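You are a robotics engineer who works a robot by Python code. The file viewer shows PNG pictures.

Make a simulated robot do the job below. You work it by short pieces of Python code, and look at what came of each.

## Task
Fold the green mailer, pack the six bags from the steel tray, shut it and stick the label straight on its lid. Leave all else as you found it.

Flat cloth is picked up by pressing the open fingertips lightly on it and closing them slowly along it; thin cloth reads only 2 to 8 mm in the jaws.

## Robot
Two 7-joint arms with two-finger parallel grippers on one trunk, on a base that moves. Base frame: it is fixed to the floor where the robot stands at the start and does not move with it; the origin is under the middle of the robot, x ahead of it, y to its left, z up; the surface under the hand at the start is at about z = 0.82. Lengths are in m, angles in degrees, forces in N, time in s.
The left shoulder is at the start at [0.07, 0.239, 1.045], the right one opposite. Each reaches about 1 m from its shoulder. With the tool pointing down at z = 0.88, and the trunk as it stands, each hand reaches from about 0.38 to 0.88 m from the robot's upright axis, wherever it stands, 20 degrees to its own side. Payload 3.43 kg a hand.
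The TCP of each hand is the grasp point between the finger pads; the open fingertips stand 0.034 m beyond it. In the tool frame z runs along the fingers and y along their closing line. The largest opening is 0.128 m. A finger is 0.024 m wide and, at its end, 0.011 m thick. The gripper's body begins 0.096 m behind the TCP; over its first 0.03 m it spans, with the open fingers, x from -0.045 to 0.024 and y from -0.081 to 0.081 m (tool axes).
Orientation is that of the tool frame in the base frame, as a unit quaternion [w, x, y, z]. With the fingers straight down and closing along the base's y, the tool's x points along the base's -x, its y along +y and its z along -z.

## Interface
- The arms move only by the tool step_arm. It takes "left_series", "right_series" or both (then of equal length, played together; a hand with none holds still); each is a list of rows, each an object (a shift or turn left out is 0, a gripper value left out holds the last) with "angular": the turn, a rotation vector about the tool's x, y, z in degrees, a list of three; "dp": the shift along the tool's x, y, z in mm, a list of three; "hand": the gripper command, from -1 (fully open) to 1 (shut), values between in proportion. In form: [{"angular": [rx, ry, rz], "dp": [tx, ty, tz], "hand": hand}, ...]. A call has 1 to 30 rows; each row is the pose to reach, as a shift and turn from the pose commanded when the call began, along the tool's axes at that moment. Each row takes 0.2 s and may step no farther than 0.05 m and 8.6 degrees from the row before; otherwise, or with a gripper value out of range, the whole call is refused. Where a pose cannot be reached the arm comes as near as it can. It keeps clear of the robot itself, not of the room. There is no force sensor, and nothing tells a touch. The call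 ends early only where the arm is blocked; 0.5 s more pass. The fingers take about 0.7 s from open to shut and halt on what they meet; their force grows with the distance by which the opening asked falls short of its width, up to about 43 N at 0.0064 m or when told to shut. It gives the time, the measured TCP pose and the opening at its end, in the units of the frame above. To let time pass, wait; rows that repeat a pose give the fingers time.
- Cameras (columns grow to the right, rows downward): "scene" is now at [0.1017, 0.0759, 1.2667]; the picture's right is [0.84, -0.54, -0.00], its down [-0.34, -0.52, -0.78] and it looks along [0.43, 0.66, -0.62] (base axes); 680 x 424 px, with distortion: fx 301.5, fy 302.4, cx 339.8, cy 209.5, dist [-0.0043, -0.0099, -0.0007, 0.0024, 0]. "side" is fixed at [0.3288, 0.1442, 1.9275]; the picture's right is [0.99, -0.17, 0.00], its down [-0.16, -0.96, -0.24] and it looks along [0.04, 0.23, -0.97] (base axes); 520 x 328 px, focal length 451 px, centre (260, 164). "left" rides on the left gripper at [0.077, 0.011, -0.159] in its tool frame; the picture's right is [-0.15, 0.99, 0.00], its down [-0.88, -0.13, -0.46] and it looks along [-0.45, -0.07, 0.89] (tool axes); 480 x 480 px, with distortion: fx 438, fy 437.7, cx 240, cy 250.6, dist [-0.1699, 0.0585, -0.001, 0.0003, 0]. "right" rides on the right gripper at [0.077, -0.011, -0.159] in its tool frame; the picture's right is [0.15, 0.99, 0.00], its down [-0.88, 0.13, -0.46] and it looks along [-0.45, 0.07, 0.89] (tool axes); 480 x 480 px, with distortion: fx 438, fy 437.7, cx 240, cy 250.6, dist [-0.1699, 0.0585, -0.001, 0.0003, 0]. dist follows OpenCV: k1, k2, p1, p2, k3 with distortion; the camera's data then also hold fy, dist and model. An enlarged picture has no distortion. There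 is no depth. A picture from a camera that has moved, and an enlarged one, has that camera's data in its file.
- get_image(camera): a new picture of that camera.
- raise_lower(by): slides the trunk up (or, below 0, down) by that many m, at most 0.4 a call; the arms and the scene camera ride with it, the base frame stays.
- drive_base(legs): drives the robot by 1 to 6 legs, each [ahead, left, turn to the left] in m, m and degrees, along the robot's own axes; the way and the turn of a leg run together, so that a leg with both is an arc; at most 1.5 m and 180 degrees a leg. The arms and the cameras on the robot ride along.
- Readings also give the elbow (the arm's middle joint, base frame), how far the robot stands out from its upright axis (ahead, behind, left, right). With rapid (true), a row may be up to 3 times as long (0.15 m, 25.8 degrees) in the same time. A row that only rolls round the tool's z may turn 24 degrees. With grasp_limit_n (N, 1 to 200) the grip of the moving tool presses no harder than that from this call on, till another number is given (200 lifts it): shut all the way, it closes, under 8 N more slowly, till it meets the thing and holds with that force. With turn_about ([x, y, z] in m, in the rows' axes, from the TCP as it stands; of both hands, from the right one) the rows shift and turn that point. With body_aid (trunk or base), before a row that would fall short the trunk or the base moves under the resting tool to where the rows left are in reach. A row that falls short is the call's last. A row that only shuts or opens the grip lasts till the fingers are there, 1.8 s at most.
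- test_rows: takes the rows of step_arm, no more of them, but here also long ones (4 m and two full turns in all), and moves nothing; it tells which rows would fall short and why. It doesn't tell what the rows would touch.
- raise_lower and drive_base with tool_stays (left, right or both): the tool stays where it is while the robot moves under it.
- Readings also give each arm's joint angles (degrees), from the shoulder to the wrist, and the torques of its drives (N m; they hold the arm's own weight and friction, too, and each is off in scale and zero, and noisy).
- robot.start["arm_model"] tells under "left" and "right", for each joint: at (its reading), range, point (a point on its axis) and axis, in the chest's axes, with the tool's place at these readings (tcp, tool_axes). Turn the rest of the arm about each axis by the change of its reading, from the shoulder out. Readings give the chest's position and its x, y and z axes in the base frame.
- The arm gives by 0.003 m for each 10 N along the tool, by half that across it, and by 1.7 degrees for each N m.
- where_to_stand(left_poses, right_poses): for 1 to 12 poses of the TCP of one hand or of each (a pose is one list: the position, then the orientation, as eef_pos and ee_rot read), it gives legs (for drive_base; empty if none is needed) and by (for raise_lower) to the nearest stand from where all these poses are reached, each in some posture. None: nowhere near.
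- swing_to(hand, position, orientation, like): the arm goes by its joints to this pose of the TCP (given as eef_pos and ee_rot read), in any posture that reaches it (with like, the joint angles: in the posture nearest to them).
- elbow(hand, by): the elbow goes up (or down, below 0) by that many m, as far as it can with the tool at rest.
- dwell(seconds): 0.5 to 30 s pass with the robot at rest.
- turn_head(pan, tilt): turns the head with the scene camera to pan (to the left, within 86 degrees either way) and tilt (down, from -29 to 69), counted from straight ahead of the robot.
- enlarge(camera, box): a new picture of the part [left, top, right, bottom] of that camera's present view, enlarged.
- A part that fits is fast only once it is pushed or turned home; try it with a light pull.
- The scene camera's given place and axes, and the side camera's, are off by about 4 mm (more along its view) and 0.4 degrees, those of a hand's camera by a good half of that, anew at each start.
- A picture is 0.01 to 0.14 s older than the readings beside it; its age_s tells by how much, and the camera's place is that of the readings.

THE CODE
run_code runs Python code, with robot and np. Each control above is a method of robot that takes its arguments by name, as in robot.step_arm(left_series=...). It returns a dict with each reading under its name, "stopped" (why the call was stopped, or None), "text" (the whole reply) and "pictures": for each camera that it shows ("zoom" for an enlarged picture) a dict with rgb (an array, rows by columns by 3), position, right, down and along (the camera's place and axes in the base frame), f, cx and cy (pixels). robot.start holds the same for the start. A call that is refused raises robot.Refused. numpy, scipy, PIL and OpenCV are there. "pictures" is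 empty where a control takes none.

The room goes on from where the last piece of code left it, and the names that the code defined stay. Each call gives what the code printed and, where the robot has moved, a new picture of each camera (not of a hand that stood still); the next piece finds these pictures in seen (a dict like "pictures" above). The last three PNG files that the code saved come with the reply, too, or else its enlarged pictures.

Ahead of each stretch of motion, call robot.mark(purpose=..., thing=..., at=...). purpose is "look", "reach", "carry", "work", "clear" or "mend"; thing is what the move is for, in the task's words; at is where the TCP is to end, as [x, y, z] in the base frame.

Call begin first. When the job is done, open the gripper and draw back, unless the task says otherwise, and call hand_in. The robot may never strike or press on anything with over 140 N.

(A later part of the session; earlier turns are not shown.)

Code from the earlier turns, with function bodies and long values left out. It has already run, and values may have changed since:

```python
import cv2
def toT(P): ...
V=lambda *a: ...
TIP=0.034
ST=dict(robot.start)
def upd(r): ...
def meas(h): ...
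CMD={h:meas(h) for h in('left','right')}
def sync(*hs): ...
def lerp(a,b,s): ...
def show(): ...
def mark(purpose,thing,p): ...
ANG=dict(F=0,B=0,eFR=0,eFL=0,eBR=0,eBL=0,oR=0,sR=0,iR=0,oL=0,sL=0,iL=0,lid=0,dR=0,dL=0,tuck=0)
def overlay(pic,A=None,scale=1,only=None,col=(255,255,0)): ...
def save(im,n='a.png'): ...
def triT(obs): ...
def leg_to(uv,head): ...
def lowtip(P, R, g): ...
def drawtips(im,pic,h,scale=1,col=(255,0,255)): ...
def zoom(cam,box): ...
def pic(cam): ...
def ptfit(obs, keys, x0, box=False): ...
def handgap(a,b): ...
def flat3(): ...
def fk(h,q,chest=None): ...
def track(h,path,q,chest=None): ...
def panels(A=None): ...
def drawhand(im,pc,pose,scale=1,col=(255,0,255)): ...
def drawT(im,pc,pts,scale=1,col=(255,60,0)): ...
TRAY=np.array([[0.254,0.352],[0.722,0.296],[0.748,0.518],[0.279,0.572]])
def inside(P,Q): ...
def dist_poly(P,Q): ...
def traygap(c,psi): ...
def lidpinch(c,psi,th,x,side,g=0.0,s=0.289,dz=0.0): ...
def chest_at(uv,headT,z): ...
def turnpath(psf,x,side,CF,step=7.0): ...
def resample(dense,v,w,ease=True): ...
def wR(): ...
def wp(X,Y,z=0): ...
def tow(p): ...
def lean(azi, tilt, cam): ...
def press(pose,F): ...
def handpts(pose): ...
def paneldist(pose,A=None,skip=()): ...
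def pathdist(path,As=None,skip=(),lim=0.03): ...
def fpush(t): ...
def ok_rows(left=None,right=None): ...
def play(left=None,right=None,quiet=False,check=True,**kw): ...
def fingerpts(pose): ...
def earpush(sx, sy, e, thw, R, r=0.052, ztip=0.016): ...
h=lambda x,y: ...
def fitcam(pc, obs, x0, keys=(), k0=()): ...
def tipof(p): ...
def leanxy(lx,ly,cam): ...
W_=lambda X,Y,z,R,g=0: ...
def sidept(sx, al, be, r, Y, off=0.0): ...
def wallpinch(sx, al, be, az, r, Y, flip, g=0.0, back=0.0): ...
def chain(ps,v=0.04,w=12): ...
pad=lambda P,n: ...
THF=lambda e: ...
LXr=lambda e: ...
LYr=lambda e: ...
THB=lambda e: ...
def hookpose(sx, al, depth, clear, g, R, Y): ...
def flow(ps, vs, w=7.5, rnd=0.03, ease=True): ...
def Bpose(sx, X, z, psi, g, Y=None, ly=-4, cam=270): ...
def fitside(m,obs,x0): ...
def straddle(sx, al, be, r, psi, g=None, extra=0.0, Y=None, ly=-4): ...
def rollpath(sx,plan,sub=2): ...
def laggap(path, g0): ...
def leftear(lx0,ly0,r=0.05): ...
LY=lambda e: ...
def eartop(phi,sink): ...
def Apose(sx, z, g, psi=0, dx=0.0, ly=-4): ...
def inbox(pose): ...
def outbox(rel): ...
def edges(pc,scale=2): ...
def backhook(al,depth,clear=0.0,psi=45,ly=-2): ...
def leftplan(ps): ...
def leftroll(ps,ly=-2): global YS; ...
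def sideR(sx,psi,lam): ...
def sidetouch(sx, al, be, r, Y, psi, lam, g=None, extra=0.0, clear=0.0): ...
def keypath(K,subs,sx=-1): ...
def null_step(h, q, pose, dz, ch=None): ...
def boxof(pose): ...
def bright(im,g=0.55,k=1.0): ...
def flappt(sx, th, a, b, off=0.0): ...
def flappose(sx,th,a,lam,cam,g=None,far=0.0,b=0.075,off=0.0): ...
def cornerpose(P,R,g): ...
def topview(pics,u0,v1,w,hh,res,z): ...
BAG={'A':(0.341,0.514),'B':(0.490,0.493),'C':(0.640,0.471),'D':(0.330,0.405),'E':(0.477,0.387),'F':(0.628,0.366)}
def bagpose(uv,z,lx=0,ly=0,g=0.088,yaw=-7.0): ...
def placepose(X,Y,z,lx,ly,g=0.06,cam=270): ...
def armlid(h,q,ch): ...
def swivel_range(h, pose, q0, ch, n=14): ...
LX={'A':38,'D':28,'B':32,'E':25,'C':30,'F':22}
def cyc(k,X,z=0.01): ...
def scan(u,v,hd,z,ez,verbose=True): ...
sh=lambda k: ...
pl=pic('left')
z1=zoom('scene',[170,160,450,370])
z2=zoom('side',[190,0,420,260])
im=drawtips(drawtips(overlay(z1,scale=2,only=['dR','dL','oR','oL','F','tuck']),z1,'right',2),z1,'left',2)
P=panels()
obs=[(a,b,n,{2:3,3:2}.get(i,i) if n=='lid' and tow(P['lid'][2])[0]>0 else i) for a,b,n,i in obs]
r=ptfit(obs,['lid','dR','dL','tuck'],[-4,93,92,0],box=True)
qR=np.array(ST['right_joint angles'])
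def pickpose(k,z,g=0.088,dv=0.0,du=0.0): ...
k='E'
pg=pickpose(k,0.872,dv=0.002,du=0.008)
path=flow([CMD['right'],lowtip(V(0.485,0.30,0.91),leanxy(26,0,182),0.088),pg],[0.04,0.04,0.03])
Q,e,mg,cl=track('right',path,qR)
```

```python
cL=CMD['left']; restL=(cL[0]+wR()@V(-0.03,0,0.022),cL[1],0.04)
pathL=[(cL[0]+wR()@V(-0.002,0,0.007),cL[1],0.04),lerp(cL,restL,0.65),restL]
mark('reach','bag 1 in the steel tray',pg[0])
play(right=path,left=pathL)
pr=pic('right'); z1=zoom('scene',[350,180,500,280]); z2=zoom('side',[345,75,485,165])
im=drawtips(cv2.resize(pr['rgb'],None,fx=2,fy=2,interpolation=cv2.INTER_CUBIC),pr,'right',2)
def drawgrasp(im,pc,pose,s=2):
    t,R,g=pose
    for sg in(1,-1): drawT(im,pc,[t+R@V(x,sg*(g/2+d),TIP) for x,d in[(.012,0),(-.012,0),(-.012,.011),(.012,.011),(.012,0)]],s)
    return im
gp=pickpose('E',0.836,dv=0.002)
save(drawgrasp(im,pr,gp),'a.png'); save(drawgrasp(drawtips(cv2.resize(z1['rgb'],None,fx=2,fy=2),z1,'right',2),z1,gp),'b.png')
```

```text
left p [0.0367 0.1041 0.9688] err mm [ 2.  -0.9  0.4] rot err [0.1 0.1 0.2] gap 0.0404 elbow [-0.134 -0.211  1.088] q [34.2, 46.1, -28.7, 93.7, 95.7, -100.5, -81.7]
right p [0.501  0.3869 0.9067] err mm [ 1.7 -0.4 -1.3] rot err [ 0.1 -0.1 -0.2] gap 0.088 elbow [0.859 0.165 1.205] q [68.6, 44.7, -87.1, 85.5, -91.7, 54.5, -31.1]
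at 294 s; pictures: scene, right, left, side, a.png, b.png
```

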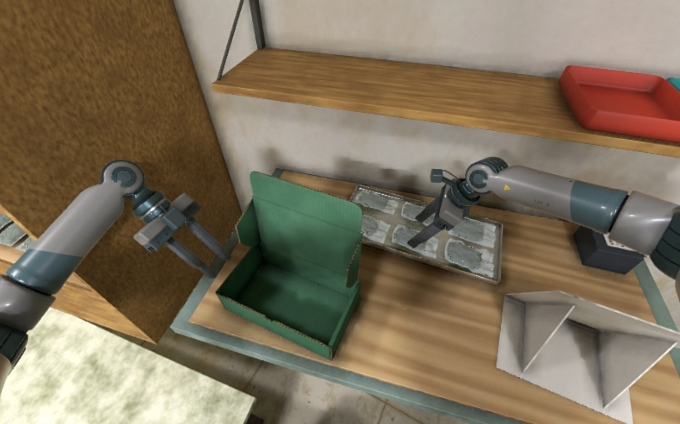

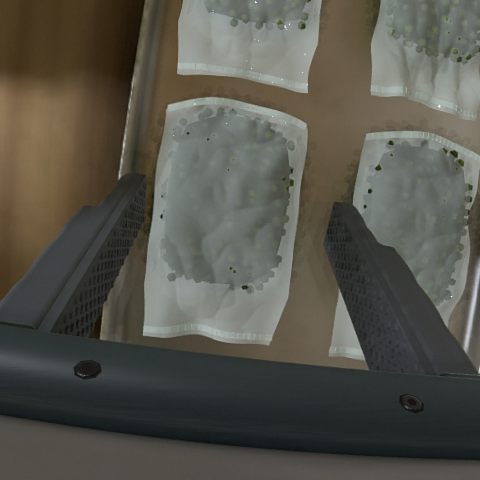

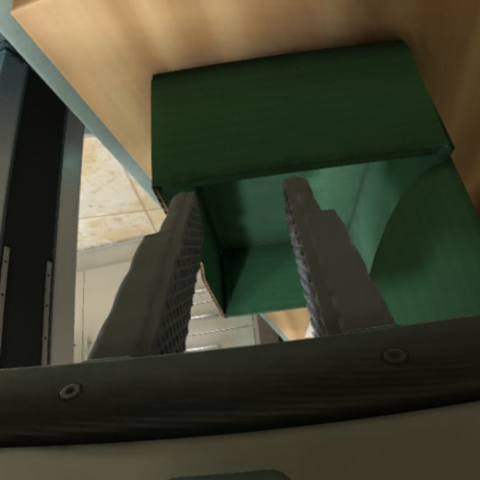

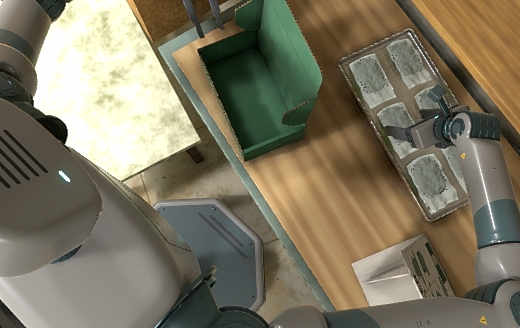

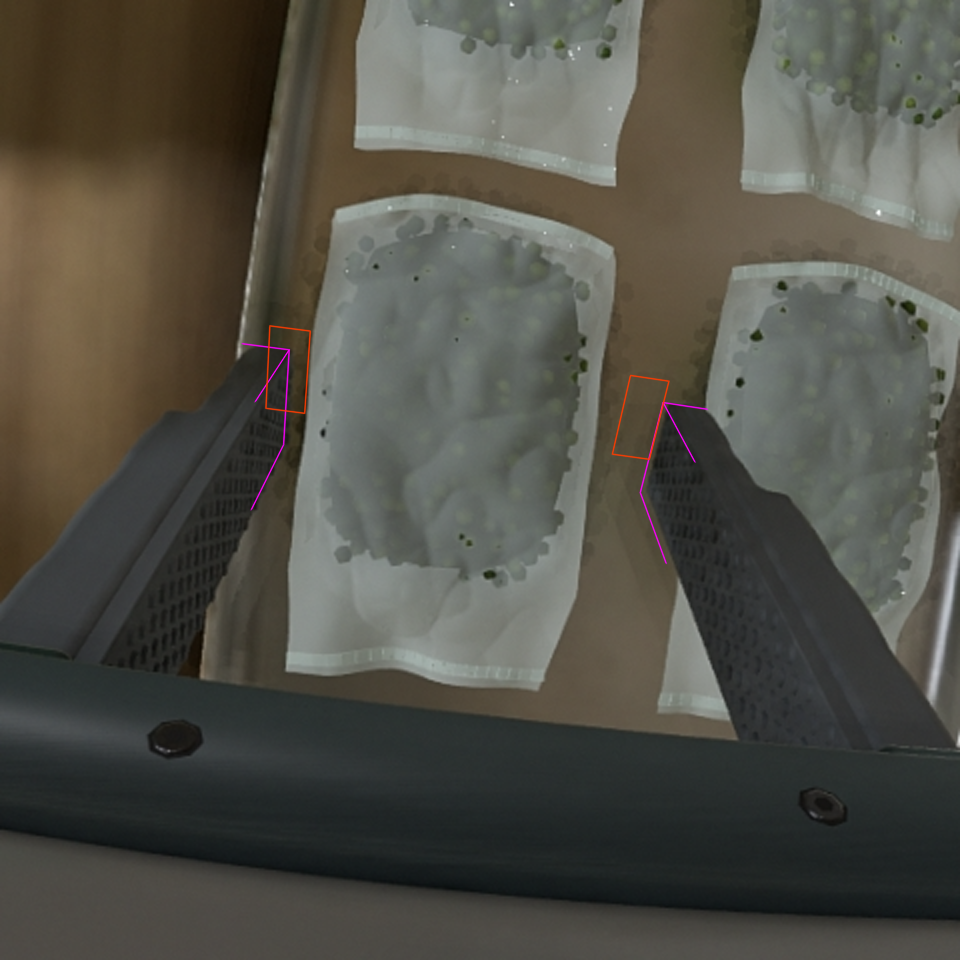

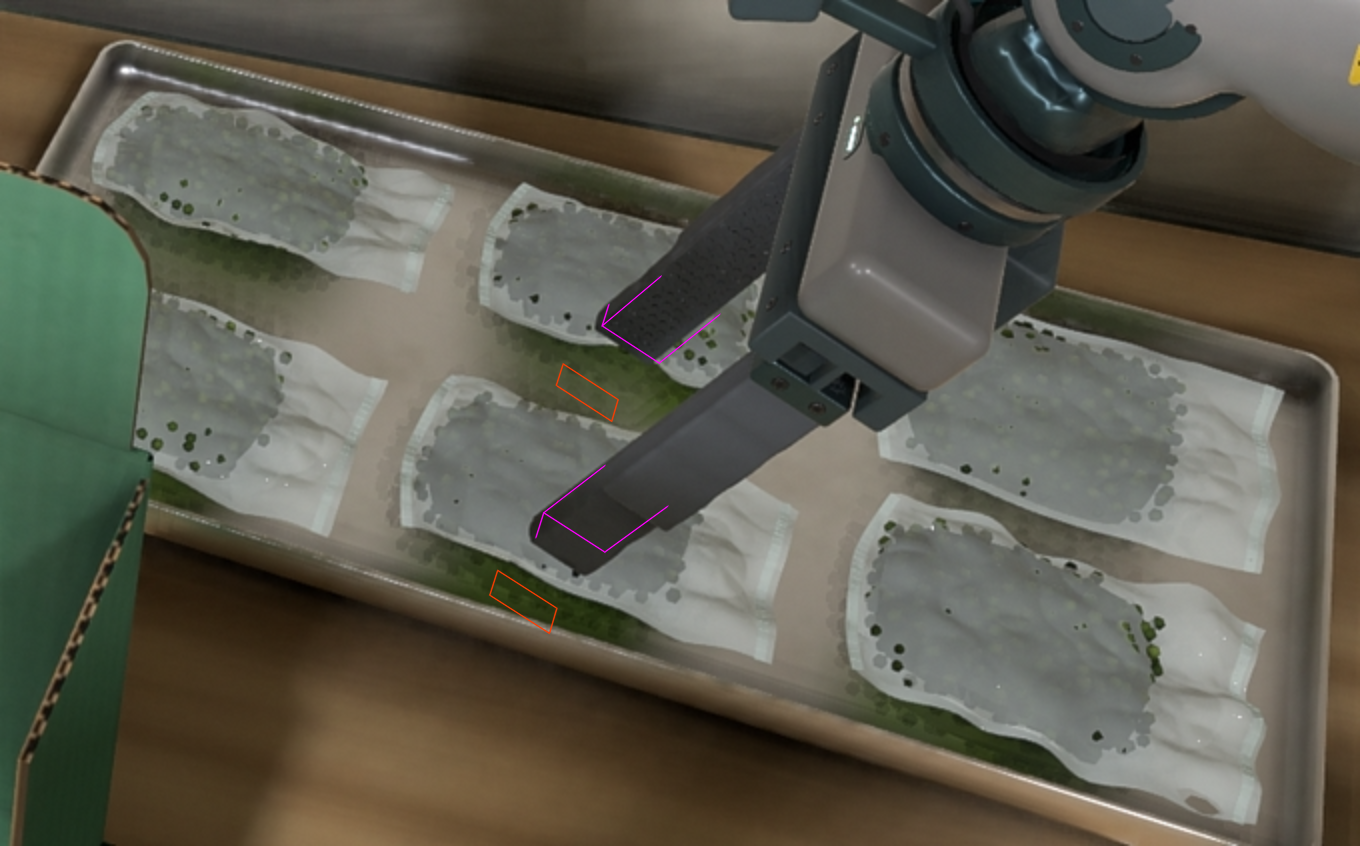

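```python
c=CMD['right']; gp=pickpose('E',0.8365,dv=0.002,g=0.086)
path=[lerp(c,gp,0.45),lerp(c,gp,0.82),gp]
mark('reach','bag 1 in the steel tray',gp[0])
play(right=path+[gp,(gp[0],gp[1],0.03)],grasp_limit_n=8)
print(tipof(meas('right')))
pr=zoom('right',[90,60,390,360]); z1=zoom('scene',[370,200,460,270])
save(cv2.resize(pr['rgb'],None,fx=2,fy=2,interpolation=cv2.INTER_CUBIC),'a.png'); save(cv2.resize(z1['rgb'],None,fx=2,fy=2),'b.png')
```

```text
left p [0.0367 0.1041 0.9688] err mm [ 2.  -0.9  0.4] rot err [0.1 0.1 0.2] gap 0.0404 elbow [-0.134 -0.211  1.088] q [34.2, 46.1, -28.7, 93.7, 95.7, -100.5, -81.7]
right p [0.4913 0.3871 0.8724] err mm [ 0.  -0.2 -0.1] rot err [-0.1 -0.2 -0.2] gap 0.0298 elbow [0.842 0.166 1.188] q [66.0, 42.1, -87.4, 81.7, -92.5, 52.4, -32.7]
[0.2116 0.3163 0.0065]
at 300 s; pictures: scene, right, side, a.png, b.png
```

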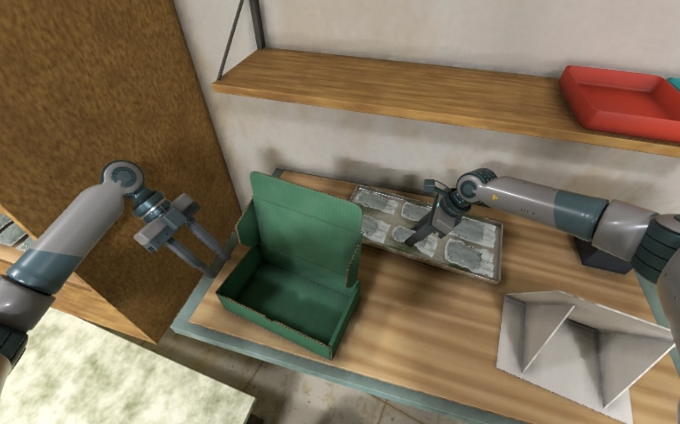

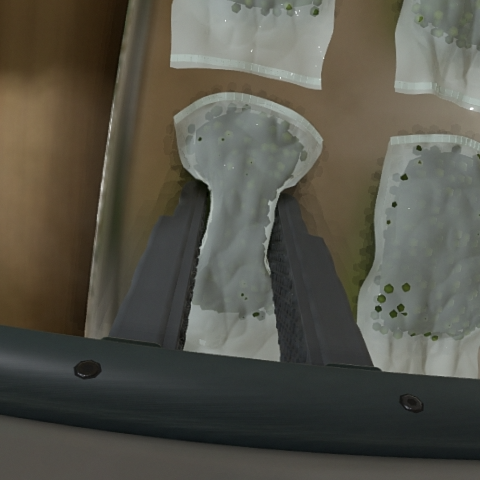

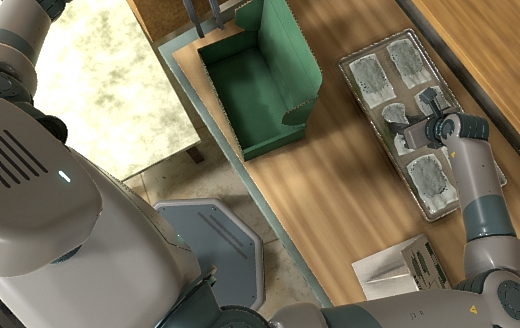

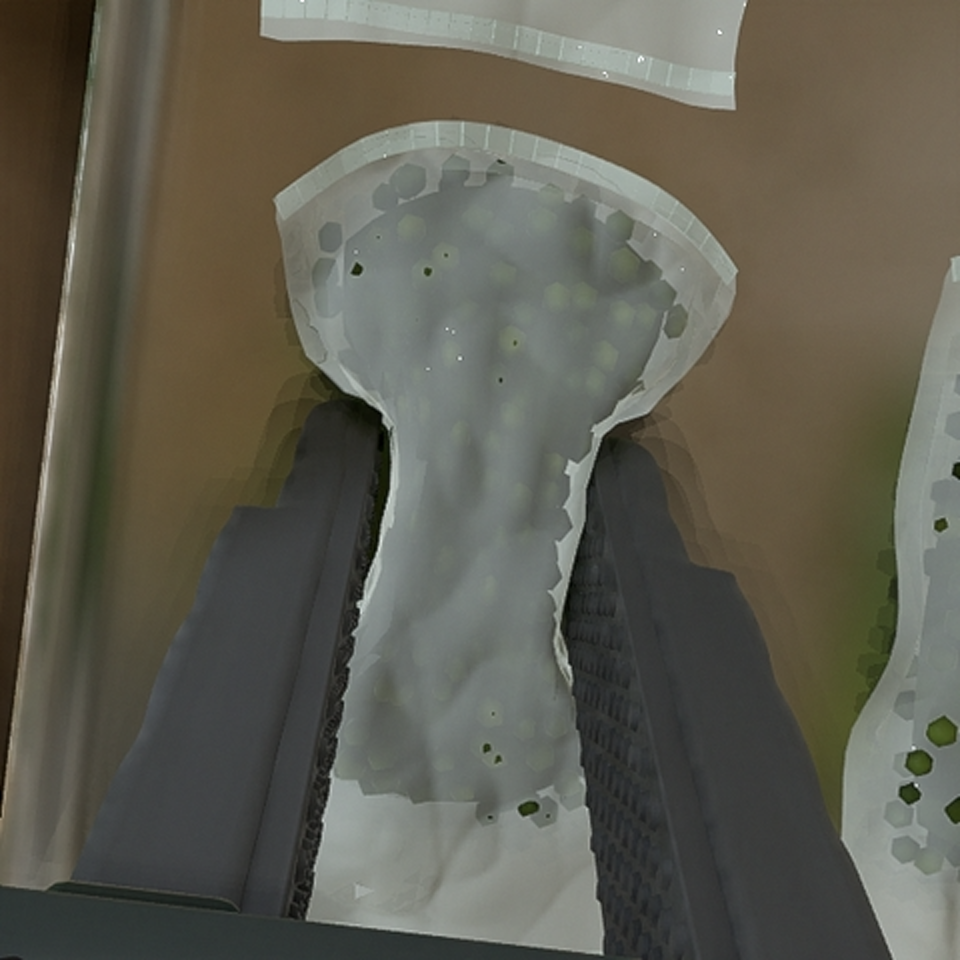

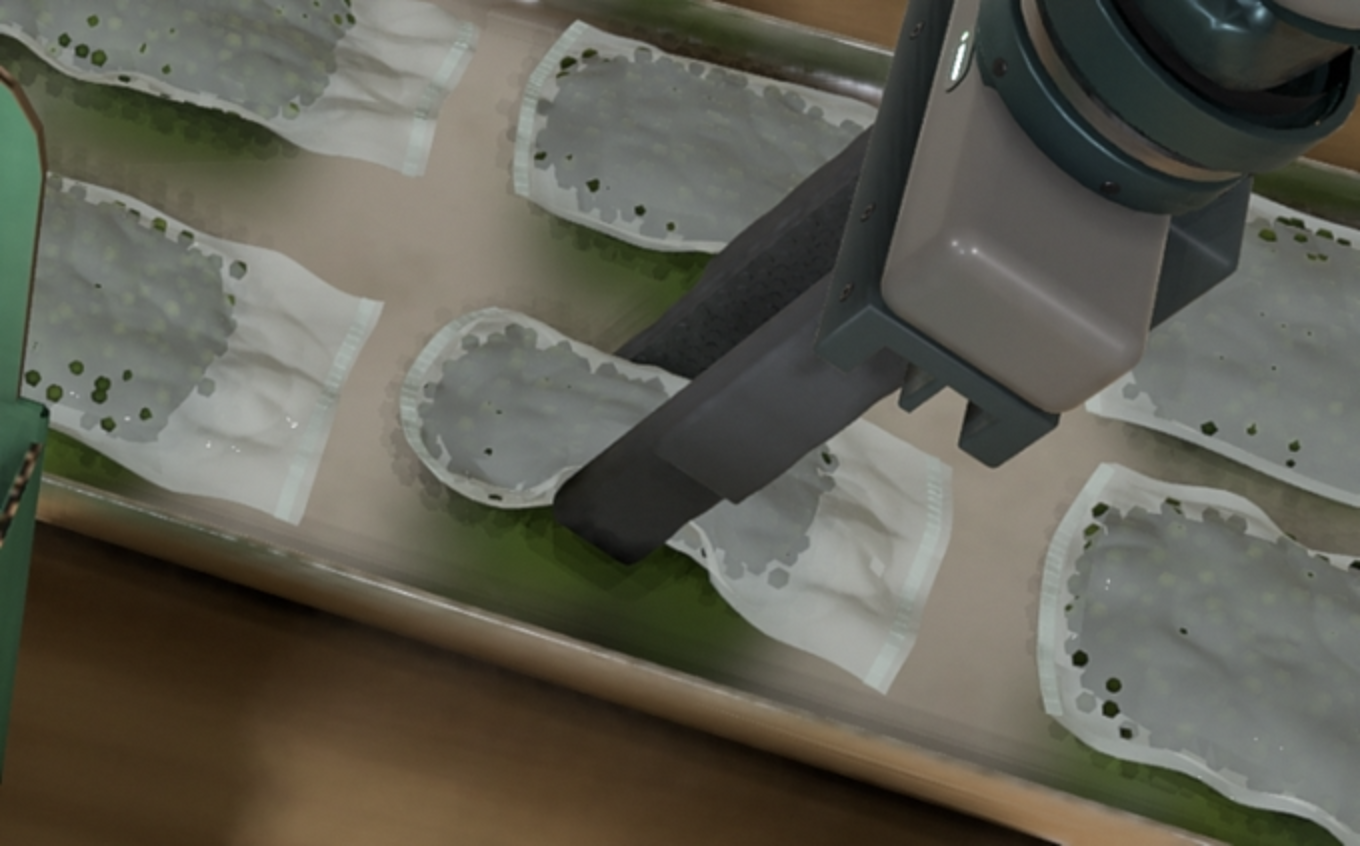

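```python
play(right=[(gp[0],gp[1],0.016)],grasp_limit_n=6)
pr=zoom('right',[90,60,390,360]); z1=zoom('scene',[370,200,460,270])
save(cv2.resize(pr['rgb'],None,fx=1.5,fy=1.5,interpolation=cv2.INTER_CUBIC),'a.png'); save(cv2.resize(z1['rgb'],None,fx=1.5,fy=1.5),'b.png')
```

```text
left p [0.0367 0.1041 0.9688] err mm [ 2.  -0.9  0.4] rot err [0.1 0.1 0.2] gap 0.0404 elbow [-0.134 -0.211  1.088] q [34.2, 46.1, -28.7, 93.7, 95.7, -100.5, -81.7]
right p [0.4927 0.3877 0.8739] err mm [1.4 0.4 1.4] rot err [ 0.4 -0.1 -0. ] gap 0.0218 elbow [0.844 0.165 1.191] q [65.9, 42.4, -87.4, 82.2, -92.9, 52.1, -32.5]
at 304 s; pictures: scene, right, side, a.png, b.png
```

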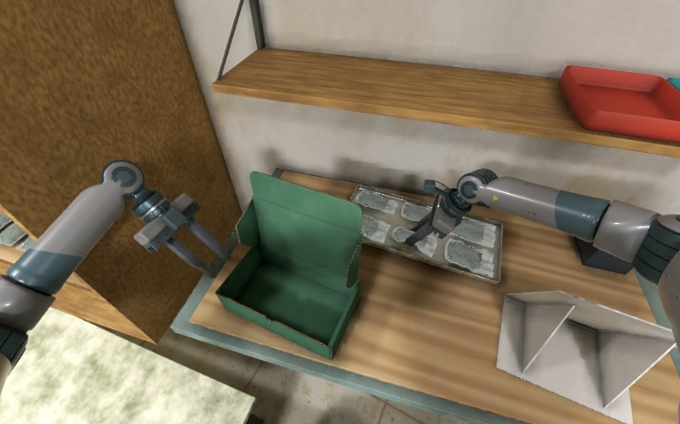

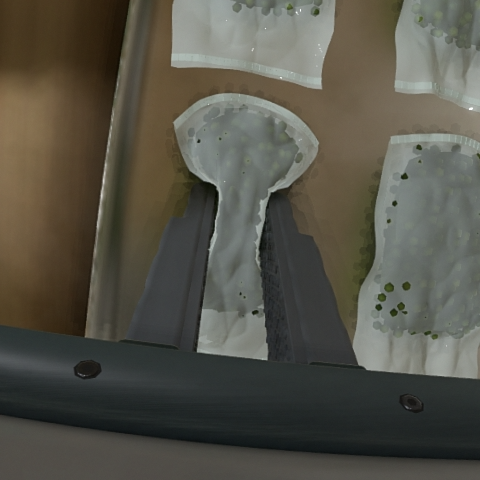

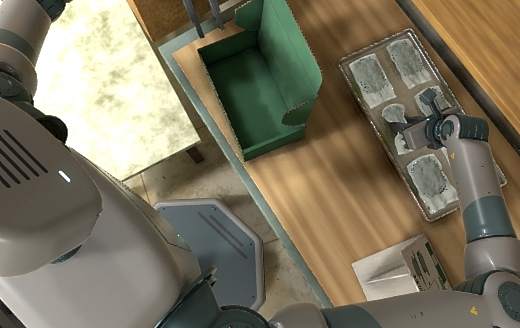

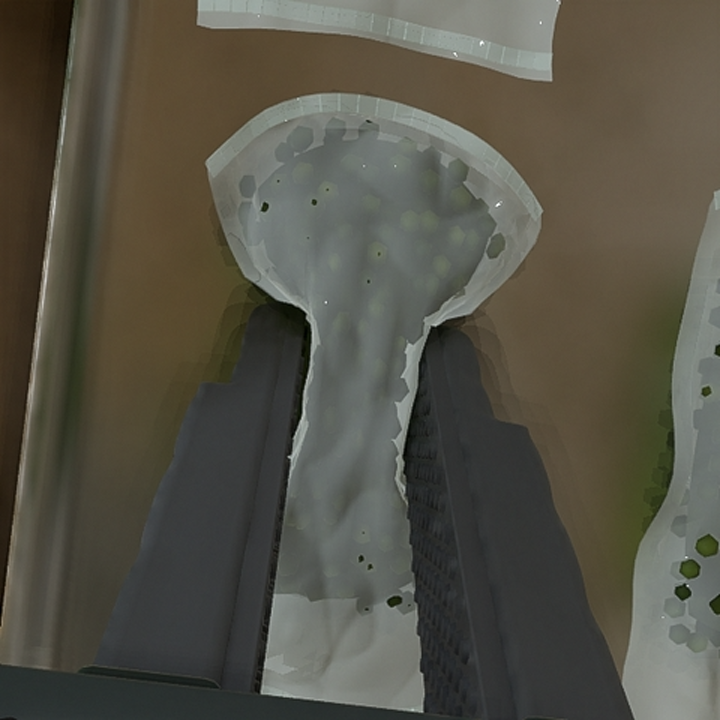

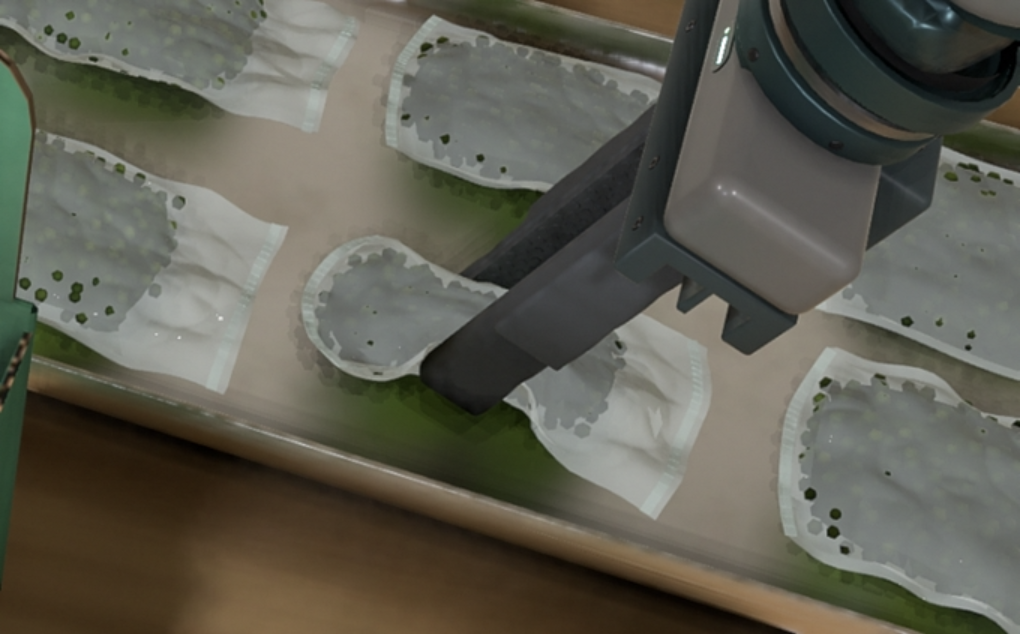

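```python
def carrykeys(k,X,zp,g=0.016,Yp=0.0):
    lx=LX[k]; u,v=BAG[k]; back=v>0.44
    l=bagpose((u+0.004,v-0.006),0.868 if back else 0.878,lx,g)
    w1=lowtip(V(0.475+(u-0.47)*0.35,0.275,0.915),leanxy(lx*0.7,0,194),g)
    w2=W_(0.235,0.03,0.135,leanxy(6,0,228),g); w3=W_(0.145,-0.075,0.142,leanxy(2,-4,256),g)
    a=W_(X,-0.028,0.135,leanxy(2,-12,270),g); b=W_(X,-0.014,zp+0.035,leanxy(1,-13,270),g); p=W_(X,Yp,zp,leanxy(0,-13,270),g)
    if X>0.05: w3=W_(0.16,-0.075,0.142,leanxy(2,-4,256),g); a=W_(X,-0.04,0.135,leanxy(1,-11,270),g)
    return l,w1,w2,w3,a,b,p
def check(path,q=None,h='right'):
    q=np.array(ST[h+'_joint angles']) if q is None else q
    Q,e,mg,cl=track(h,path,q); print(len(path),'rows; ik',round(e,3),'margins',mg.round(),{k:cl[k] for k in('shelf','stand','unit')},'arm-lid',round(min(armlid(h,x,None) for x in Q),3),'panels',pathdist(path,lim=0.02),'other hand',round(min(handgap(p,meas('left' if h=='right' else 'right')) for p in path[::2]+path[-1:]),3),'elbow end',fk(h,Q[-1])[0][3].round(3)); return Q[-1]
c=CMD['right']; l,w1,w2,w3,a,b,p=carrykeys('E',-0.078,0.015)
p1=flow([c,l,w1,w2],[0.02,0.03,0.042,0.04],rnd=[0.02,0.06]); q=check(p1)
p2=flow([w2,w3,a,b,p],[0.04,0.042,0.04,0.03,0.018],rnd=[0.05,0.035,0.02]); q=check(p2,q)
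for X in(0,0.078):
    l,w1,w2,w3,a,b,p=carrykeys('E',X,0.015); check(flow([c,l,w1,w2,w3,a,b,p],[0.02,0.03,0.042,0.042,0.042,0.04,0.03,0.018],rnd=[0.02,0.06,0.06,0.05,0.035,0.02]))
```

```text
11 rows; ik 0.0 margins [ 88.  60.  50.   9.  57.  33. 140.] {'shelf': 0.03, 'stand': 0.061, 'unit': 0.639} arm-lid 0.129 panels {} other hand 0.362 elbow end [0.8   0.208 1.269]
14 rows; ik 0.0 margins [ 84.   9.  38.   8.  53.  27. 115.] {'shelf': 0.062, 'stand': 0.125, 'unit': 0.3} arm-lid 0.037 panels {'base': (0.015, 13)} other hand 0.007 elbow end [0.439 0.149 1.224]
22 rows; ik 0.0 margins [ 83.  18.  36.   9.  49.  26. 124.] {'shelf': 0.03, 'stand': 0.061, 'unit': 0.377} arm-lid 0.032 panels {'base': (0.015, 21)} other hand 0.069 elbow end [0.498 0.183 1.226]
21 rows; ik 0.0 margins [ 84.  26.  34.   8.  45.  26. 130.] {'shelf': 0.03, 'stand': 0.061, 'unit': 0.453} arm-lid 0.048 panels {'base': (0.015, 20)} other hand 0.144 elbow end [0.558 0.204 1.225]
at 304 s; pictures: none, as the robot has not moved
```

```python
l,w1,w2,w3,a,b,p=carrykeys('E',-0.078,0.015)
mark('carry','bag 1 into the green mailer',p[0])
play(right=p1)
z1=zoom('scene',[300,200,480,340]); z2=zoom('side',[250,90,400,200])
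save(cv2.resize(z1['rgb'],None,fx=1.6,fy=1.6),'a.png'); save(cv2.resize(z2['rgb'],None,fx=1.6,fy=1.6),'b.png')
```

```text
left p [0.0364 0.104  0.9687] err mm [ 1.7 -1.   0.3] rot err [ 0.  -0.  -0.1] gap 0.0404 elbow [-0.134 -0.211  1.088] q [34.2, 46.1, -28.7, 93.6, 95.6, -100.5, -81.7]
right p [0.4557 0.1    1.0027] err mm [-1.6 -1.9 -3.4] rot err [ 0.2 -0.2 -0.1] gap 0.0372 elbow [0.798 0.204 1.269] q [81.5, 36.9, -97.3, 136.1, -107.5, 81.7, -13.2]
at 307 s; pictures: scene, right, side, a.png, b.png
```

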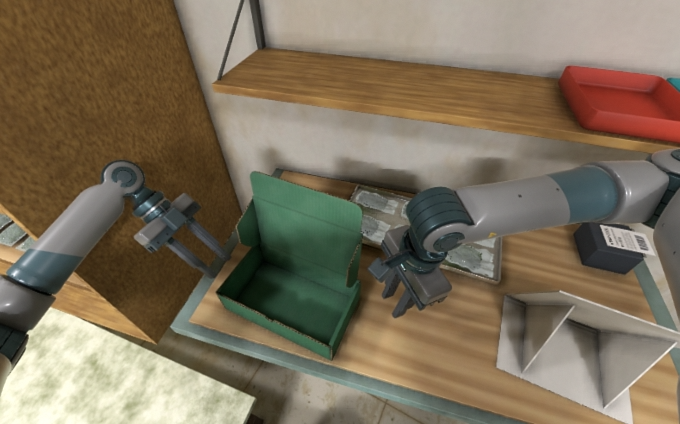

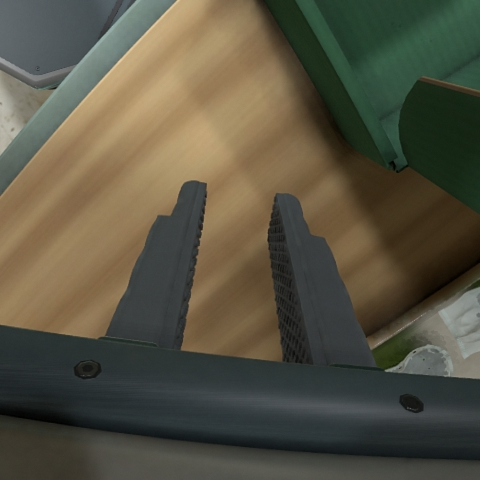

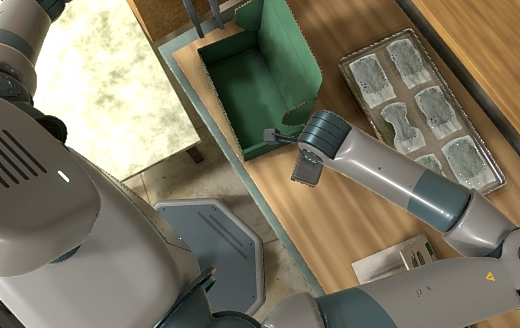

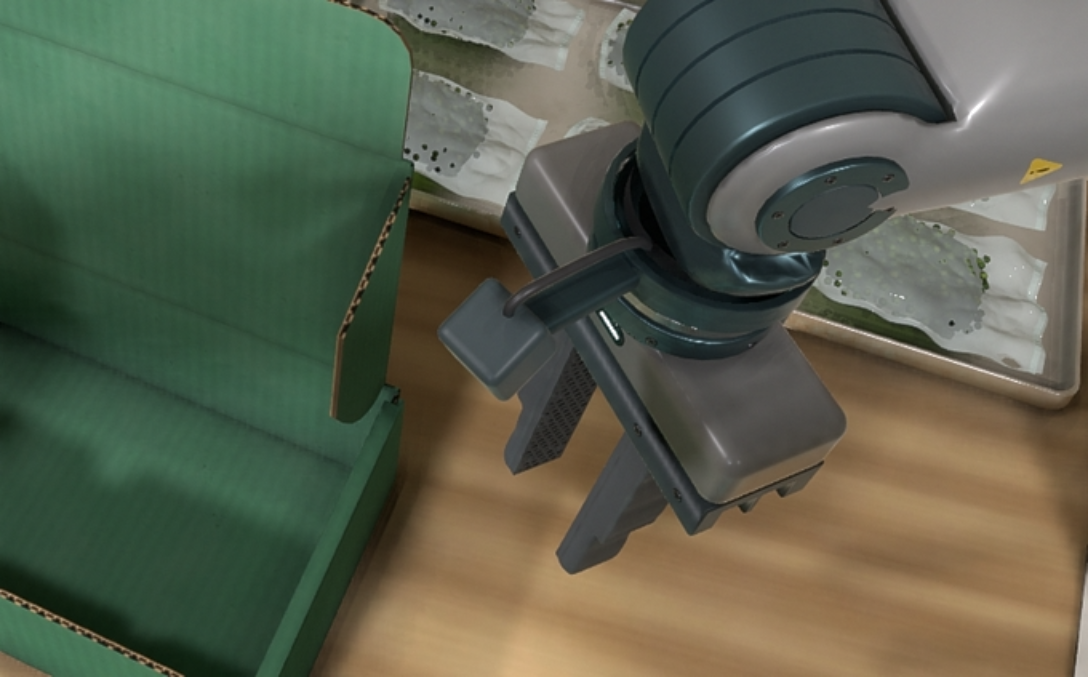

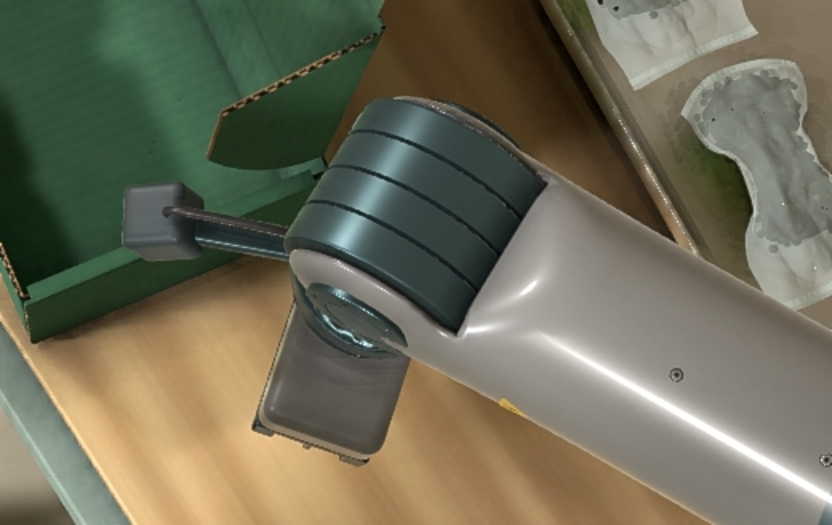

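```python
def pickpose(k,z,g=0.088,dv=0.0,du=0.0): return bagpose((BAG[k][0]+du,BAG[k][1]+dv),z,LX[k],g=g)
def carrykeys(k,X,zp,g=0.0,Yp=0.0):
    lx=LX[k]; u,v=BAG[k]; back=v>0.44; lr=8 if X<-0.05 else 0
    l=bagpose((u+0.004,v-0.006),0.868 if back else 0.878,lx,g=g)
    w1=lowtip(V(0.475+(u-0.47)*0.35,0.275,0.915),leanxy(lx*0.7,0,194),g)
    w2=W_(0.235,0.03,0.135,leanxy(6,0,228),g); w3=W_(0.145,-0.075,0.142,leanxy(2,-4,256),g)
    a=W_(X,-0.028,0.135,leanxy(max(2,lr*0.8),-12,270),g); b=W_(X,-0.014,zp+0.035,leanxy(max(1,lr),-13,270),g); p=W_(X,Yp,zp,leanxy(lr,-13,270),g)
    if X>0.05: w3=W_(0.16,-0.075,0.142,leanxy(2,-4,256),g); a=W_(X,-0.04,0.135,leanxy(1,-11,270),g)
    return l,w1,w2,w3,a,b,p
def traypic(name='a.png'):
    zs=[zoom('side',b) for b in ([330,20,470,110],[345,75,485,165],[375,135,520,230])]
    im=bright(topview(zs,0.24,0.59,0.53,0.31,0.0005,0.843),0.8)
    for k,(u,v) in BAG.items():
        x,y=int((u-0.24)/0.0005),int((0.59-v)/0.0005); cv2.drawMarker(im,(x,y),(255,60,0),cv2.MARKER_CROSS,16,1)
    save(im,name)
traypic()
print([round(p[2],3) for p in carrykeys('E',-0.078,0.015)])
```

```text
[0.0, 0.0, 0.0, 0.0, 0.0, 0.0, 0.0]
at 308 s; pictures: a.png
```

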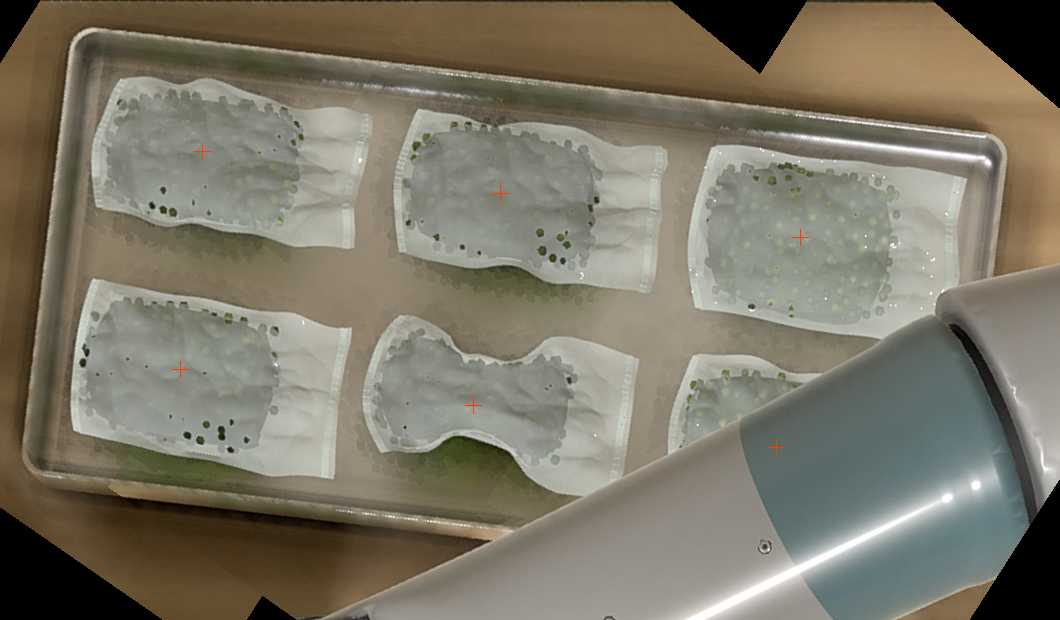

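```python
BAG['E']=(0.479,0.391); GH=0.021
def reachkeys(k,g=0.088,dv=0.0):
    lx=LX[k]; u,v=BAG[k]; back=v>0.44
    w1=lowtip(V(0.475+(u-0.47)*0.35,0.28,0.915),leanxy(lx*0.75,0,192),g)
    return w1,pickpose(k,0.868 if back else 0.874,g=g,dv=dv,du=0.005),pickpose(k,0.8365,g=g,dv=dv)
c=CMD['right']; w1,pg,gp=reachkeys('E',0.07)
path=flow([(c[0],c[1],0.04),w1,pg,gp],[0.04,0.042,0.026,0.014],rnd=[0.06,0.014]); check(path)
for p in path[-5:]: print((p[0]+p[1]@V(0,0,TIP)).round(3),round(p[2],3))
mark('mend','bag 1 in the steel tray',gp[0])
play(right=path+[gp,(gp[0],gp[1],GH)],grasp_limit_n=8)
l,w1,w2,w3,a,b,p=carrykeys('E',-0.078,0.015,g=GH)
p1=flow([CMD['right'],l,w1,w2],[0.02,0.03,0.042,0.04],rnd=[0.02,0.06]); check(p1); print({round(x[2],4) for x in p1})
pr=pic('right'); save(pr['rgb'],'c.png')
if 0.016<ST['right_finger_gap']<0.027 and max(x[2] for x in p1)<0.0211:
    mark('carry','bag 1 into the green mailer',p[0])
    play(right=p1)
z1=zoom('scene',[300,200,480,340])
save(cv2.resize(z1['rgb'],None,fx=1.6,fy=1.6),'a.png')
```

```text
11 rows; ik 0.0 margins [ 89.  62.  50.  11.  57.  36. 138.] {'shelf': 0.031, 'stand': 0.058, 'unit': 0.643} arm-lid 0.13 panels {} other hand 0.357 elbow end [0.839 0.171 1.19 ]
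[0.481 0.34  0.899] 0.07
[0.483 0.371 0.887] 0.07
[0.483 0.39  0.871] 0.07
[0.48  0.391 0.849] 0.07
[0.479 0.391 0.842] 0.07
left p [0.0367 0.1041 0.9688] err mm [ 2.  -0.9  0.4] rot err [0.1 0.1 0. ] gap 0.0404 elbow [-0.134 -0.211  1.088] q [34.2, 46.1, -28.7, 93.6, 95.6, -100.5, -81.7]
right p [0.4931 0.3867 0.8734] err mm [-0.2 -2.6  1. ] rot err [0.3 0.  0.2] gap 0.0207 elbow [0.846 0.167 1.192] q [66.0, 42.4, -87.7, 82.1, -92.7, 51.8, -32.9]
11 rows; ik 0.0 margins [ 88.  60.  50.   9.  57.  34. 139.] {'shelf': 0.029, 'stand': 0.061, 'unit': 0.639} arm-lid 0.129 panels {} other hand 0.36 elbow end [0.801 0.206 1.27 ]
{np.float64(0.021)}
left p [0.0365 0.1041 0.9685] err mm [ 1.8 -0.9  0.1] rot err [ 0.1 -0.1 -0.1] gap 0.0404 elbow [-0.134 -0.21   1.089] q [34.2, 46.0, -28.7, 93.5, 95.6, -100.5, -81.8]
right p [0.4574 0.1011 1.0063] err mm [ 0.1 -0.8 -0. ] rot err [ 0.2  0.1 -0.1] gap 0.0214 elbow [0.801 0.204 1.275] q [82.3, 37.2, -98.0, 136.0, -107.2, 80.9, -13.4]
at 318 s; pictures: scene, right, side, c.png, a.png
```

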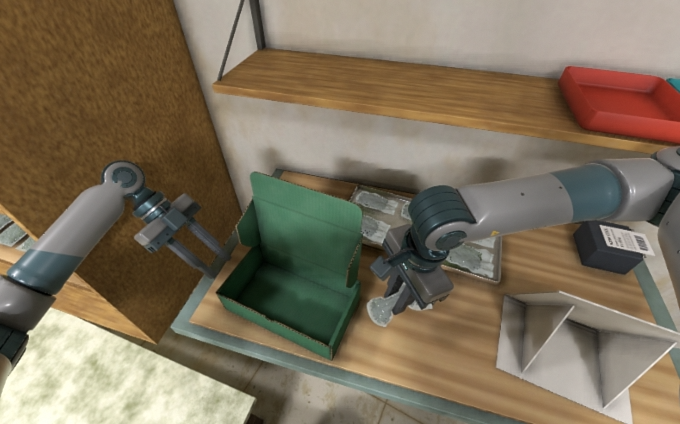

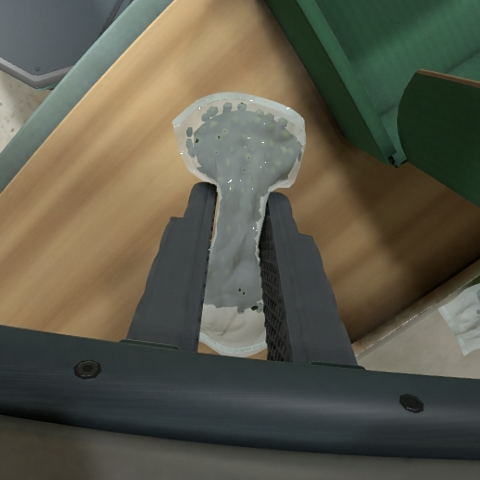

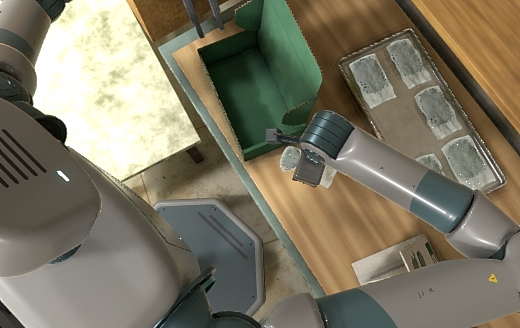

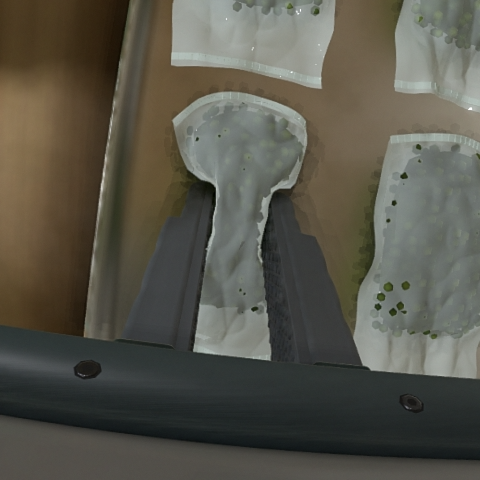

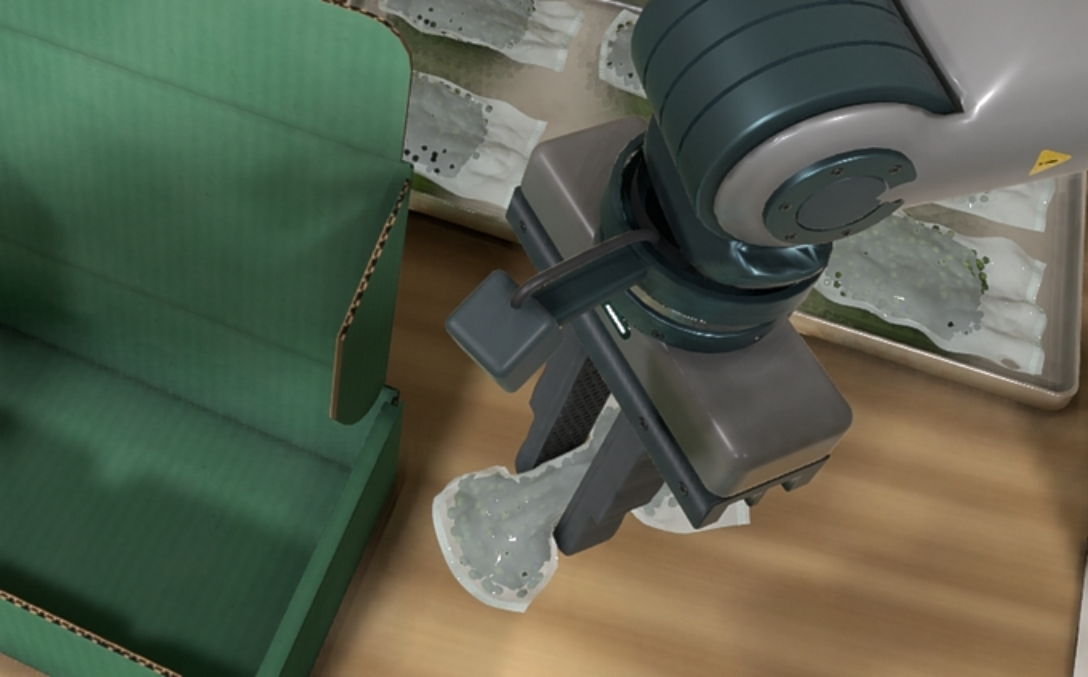

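```python
pr=pic('right'); m=meas('right')
X,e=triT([(pr,(173,123)),(z1,(523/1.6,611/1.6))]); print(X,e,m[1].T@(X-m[0])-V(0,0,TIP),X-(m[0]+m[1]@V(0,0,TIP)))
X,e=triT([(pr,(304,120)),(z1,(441/1.6,489/1.6))]); print(X,e,m[1].T@(X-m[0])-V(0,0,TIP),X-(m[0]+m[1]@V(0,0,TIP)))
p2=flow([CMD['right'],w3,a,b,p],[0.04,0.042,0.04,0.03,0.018],rnd=[0.05,0.035,0.02]); check(p2)
for x in p2: print(tipof(x).round(3),tow(x[0]+x[1]@V(0.04,0,TIP+0.025)).round(3))
```

```text
[0.4446 0.0537 0.9719] [0.0024 0.0024] [ 0.0372 -0.0319  0.0005] [-0.0092 -0.0481 -0.0006]
[0.4028 0.0932 0.9751] [0.0015 0.0015] [0.0453 0.025  0.0025] [-0.051  -0.0087  0.0026]
14 rows; ik 0.0 margins [ 84.  13.  37.   8.  46.  27. 122.] {'shelf': 0.062, 'stand': 0.128, 'unit': 0.315} arm-lid 0.032 panels {'base': (0.015, 13)} other hand 0.029 elbow end [0.468 0.167 1.224]
[0.224 0.017 0.138] [ 0.197 -0.014  0.116]
[ 0.201 -0.01   0.14 ] [ 0.178 -0.043  0.116]
[ 0.179 -0.036  0.141] [ 0.161 -0.072  0.116]
[ 0.15  -0.059  0.143] [ 0.137 -0.096  0.116]
[ 0.111 -0.067  0.143] [ 0.101 -0.103  0.115]
[ 0.071 -0.059  0.142] [ 0.063 -0.096  0.113]
[ 0.031 -0.051  0.142] [ 0.025 -0.087  0.112]
[-0.008 -0.043  0.141] [-0.013 -0.078  0.11 ]
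[-0.046 -0.035  0.14 ] [-0.051 -0.069  0.108]
[-0.076 -0.025  0.12 ] [-0.079 -0.059  0.088]
[-0.078 -0.019  0.085] [-0.082 -0.052  0.052]
[-0.078 -0.013  0.056] [-0.082 -0.046  0.023]
[-0.078 -0.004  0.03 ] [-0.082 -0.037 -0.003]
[-0.078  0.     0.021] [-0.082 -0.033 -0.012]
at 322 s; pictures: none, as the robot has not moved
```

```python
l,w1,w2,w3,a,b,p=carrykeys('E',-0.078,0.008,g=GH,Yp=-0.008)
p2=flow([CMD['right'],w3,a,b,p],[0.04,0.042,0.04,0.03,0.018],rnd=[0.05,0.035,0.02]); check(p2)
mark('carry','bag 1 into the green mailer',p[0])
play(right=p2+[p,(p[0],p[1],0.052)])
pr=pic('right'); z1=zoom('scene',[190,200,380,370]); z2=zoom('side',[190,20,340,170])
save(bright(pr['rgb']),'c.png'); save(bright(cv2.resize(z1['rgb'],None,fx=1.6,fy=1.6),0.7),'a.png'); save(bright(cv2.resize(z2['rgb'],None,fx=2,fy=2),0.7),'b.png')
```

```text
14 rows; ik 0.0 margins [ 84.  13.  37.   8.  45.  28. 123.] {'shelf': 0.062, 'stand': 0.128, 'unit': 0.314} arm-lid 0.032 panels {'base': (0.008, 13)} other hand 0.024 elbow end [0.465 0.164 1.219]
left p [0.0352 0.1035 0.9685] err mm [ 0.5 -1.5  0.1] rot err [ 0.1 -0.1 -0.1] gap 0.0404 elbow [-0.128 -0.21   1.088] q [34.2, 46.0, -28.8, 93.7, 95.5, -100.4, -81.6]
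right p [0.1433 0.1085 0.8809] err mm [ 1.2  1.  -0.6] rot err [ 0.1 -0.5 -0. ] gap 0.0516 elbow [0.468 0.162 1.222] q [76.4, -9.4, -110.0, 88.0, -119.3, 74.5, -49.1]
at 326 s; pictures: scene, right, side, c.png, a.png, b.png
```

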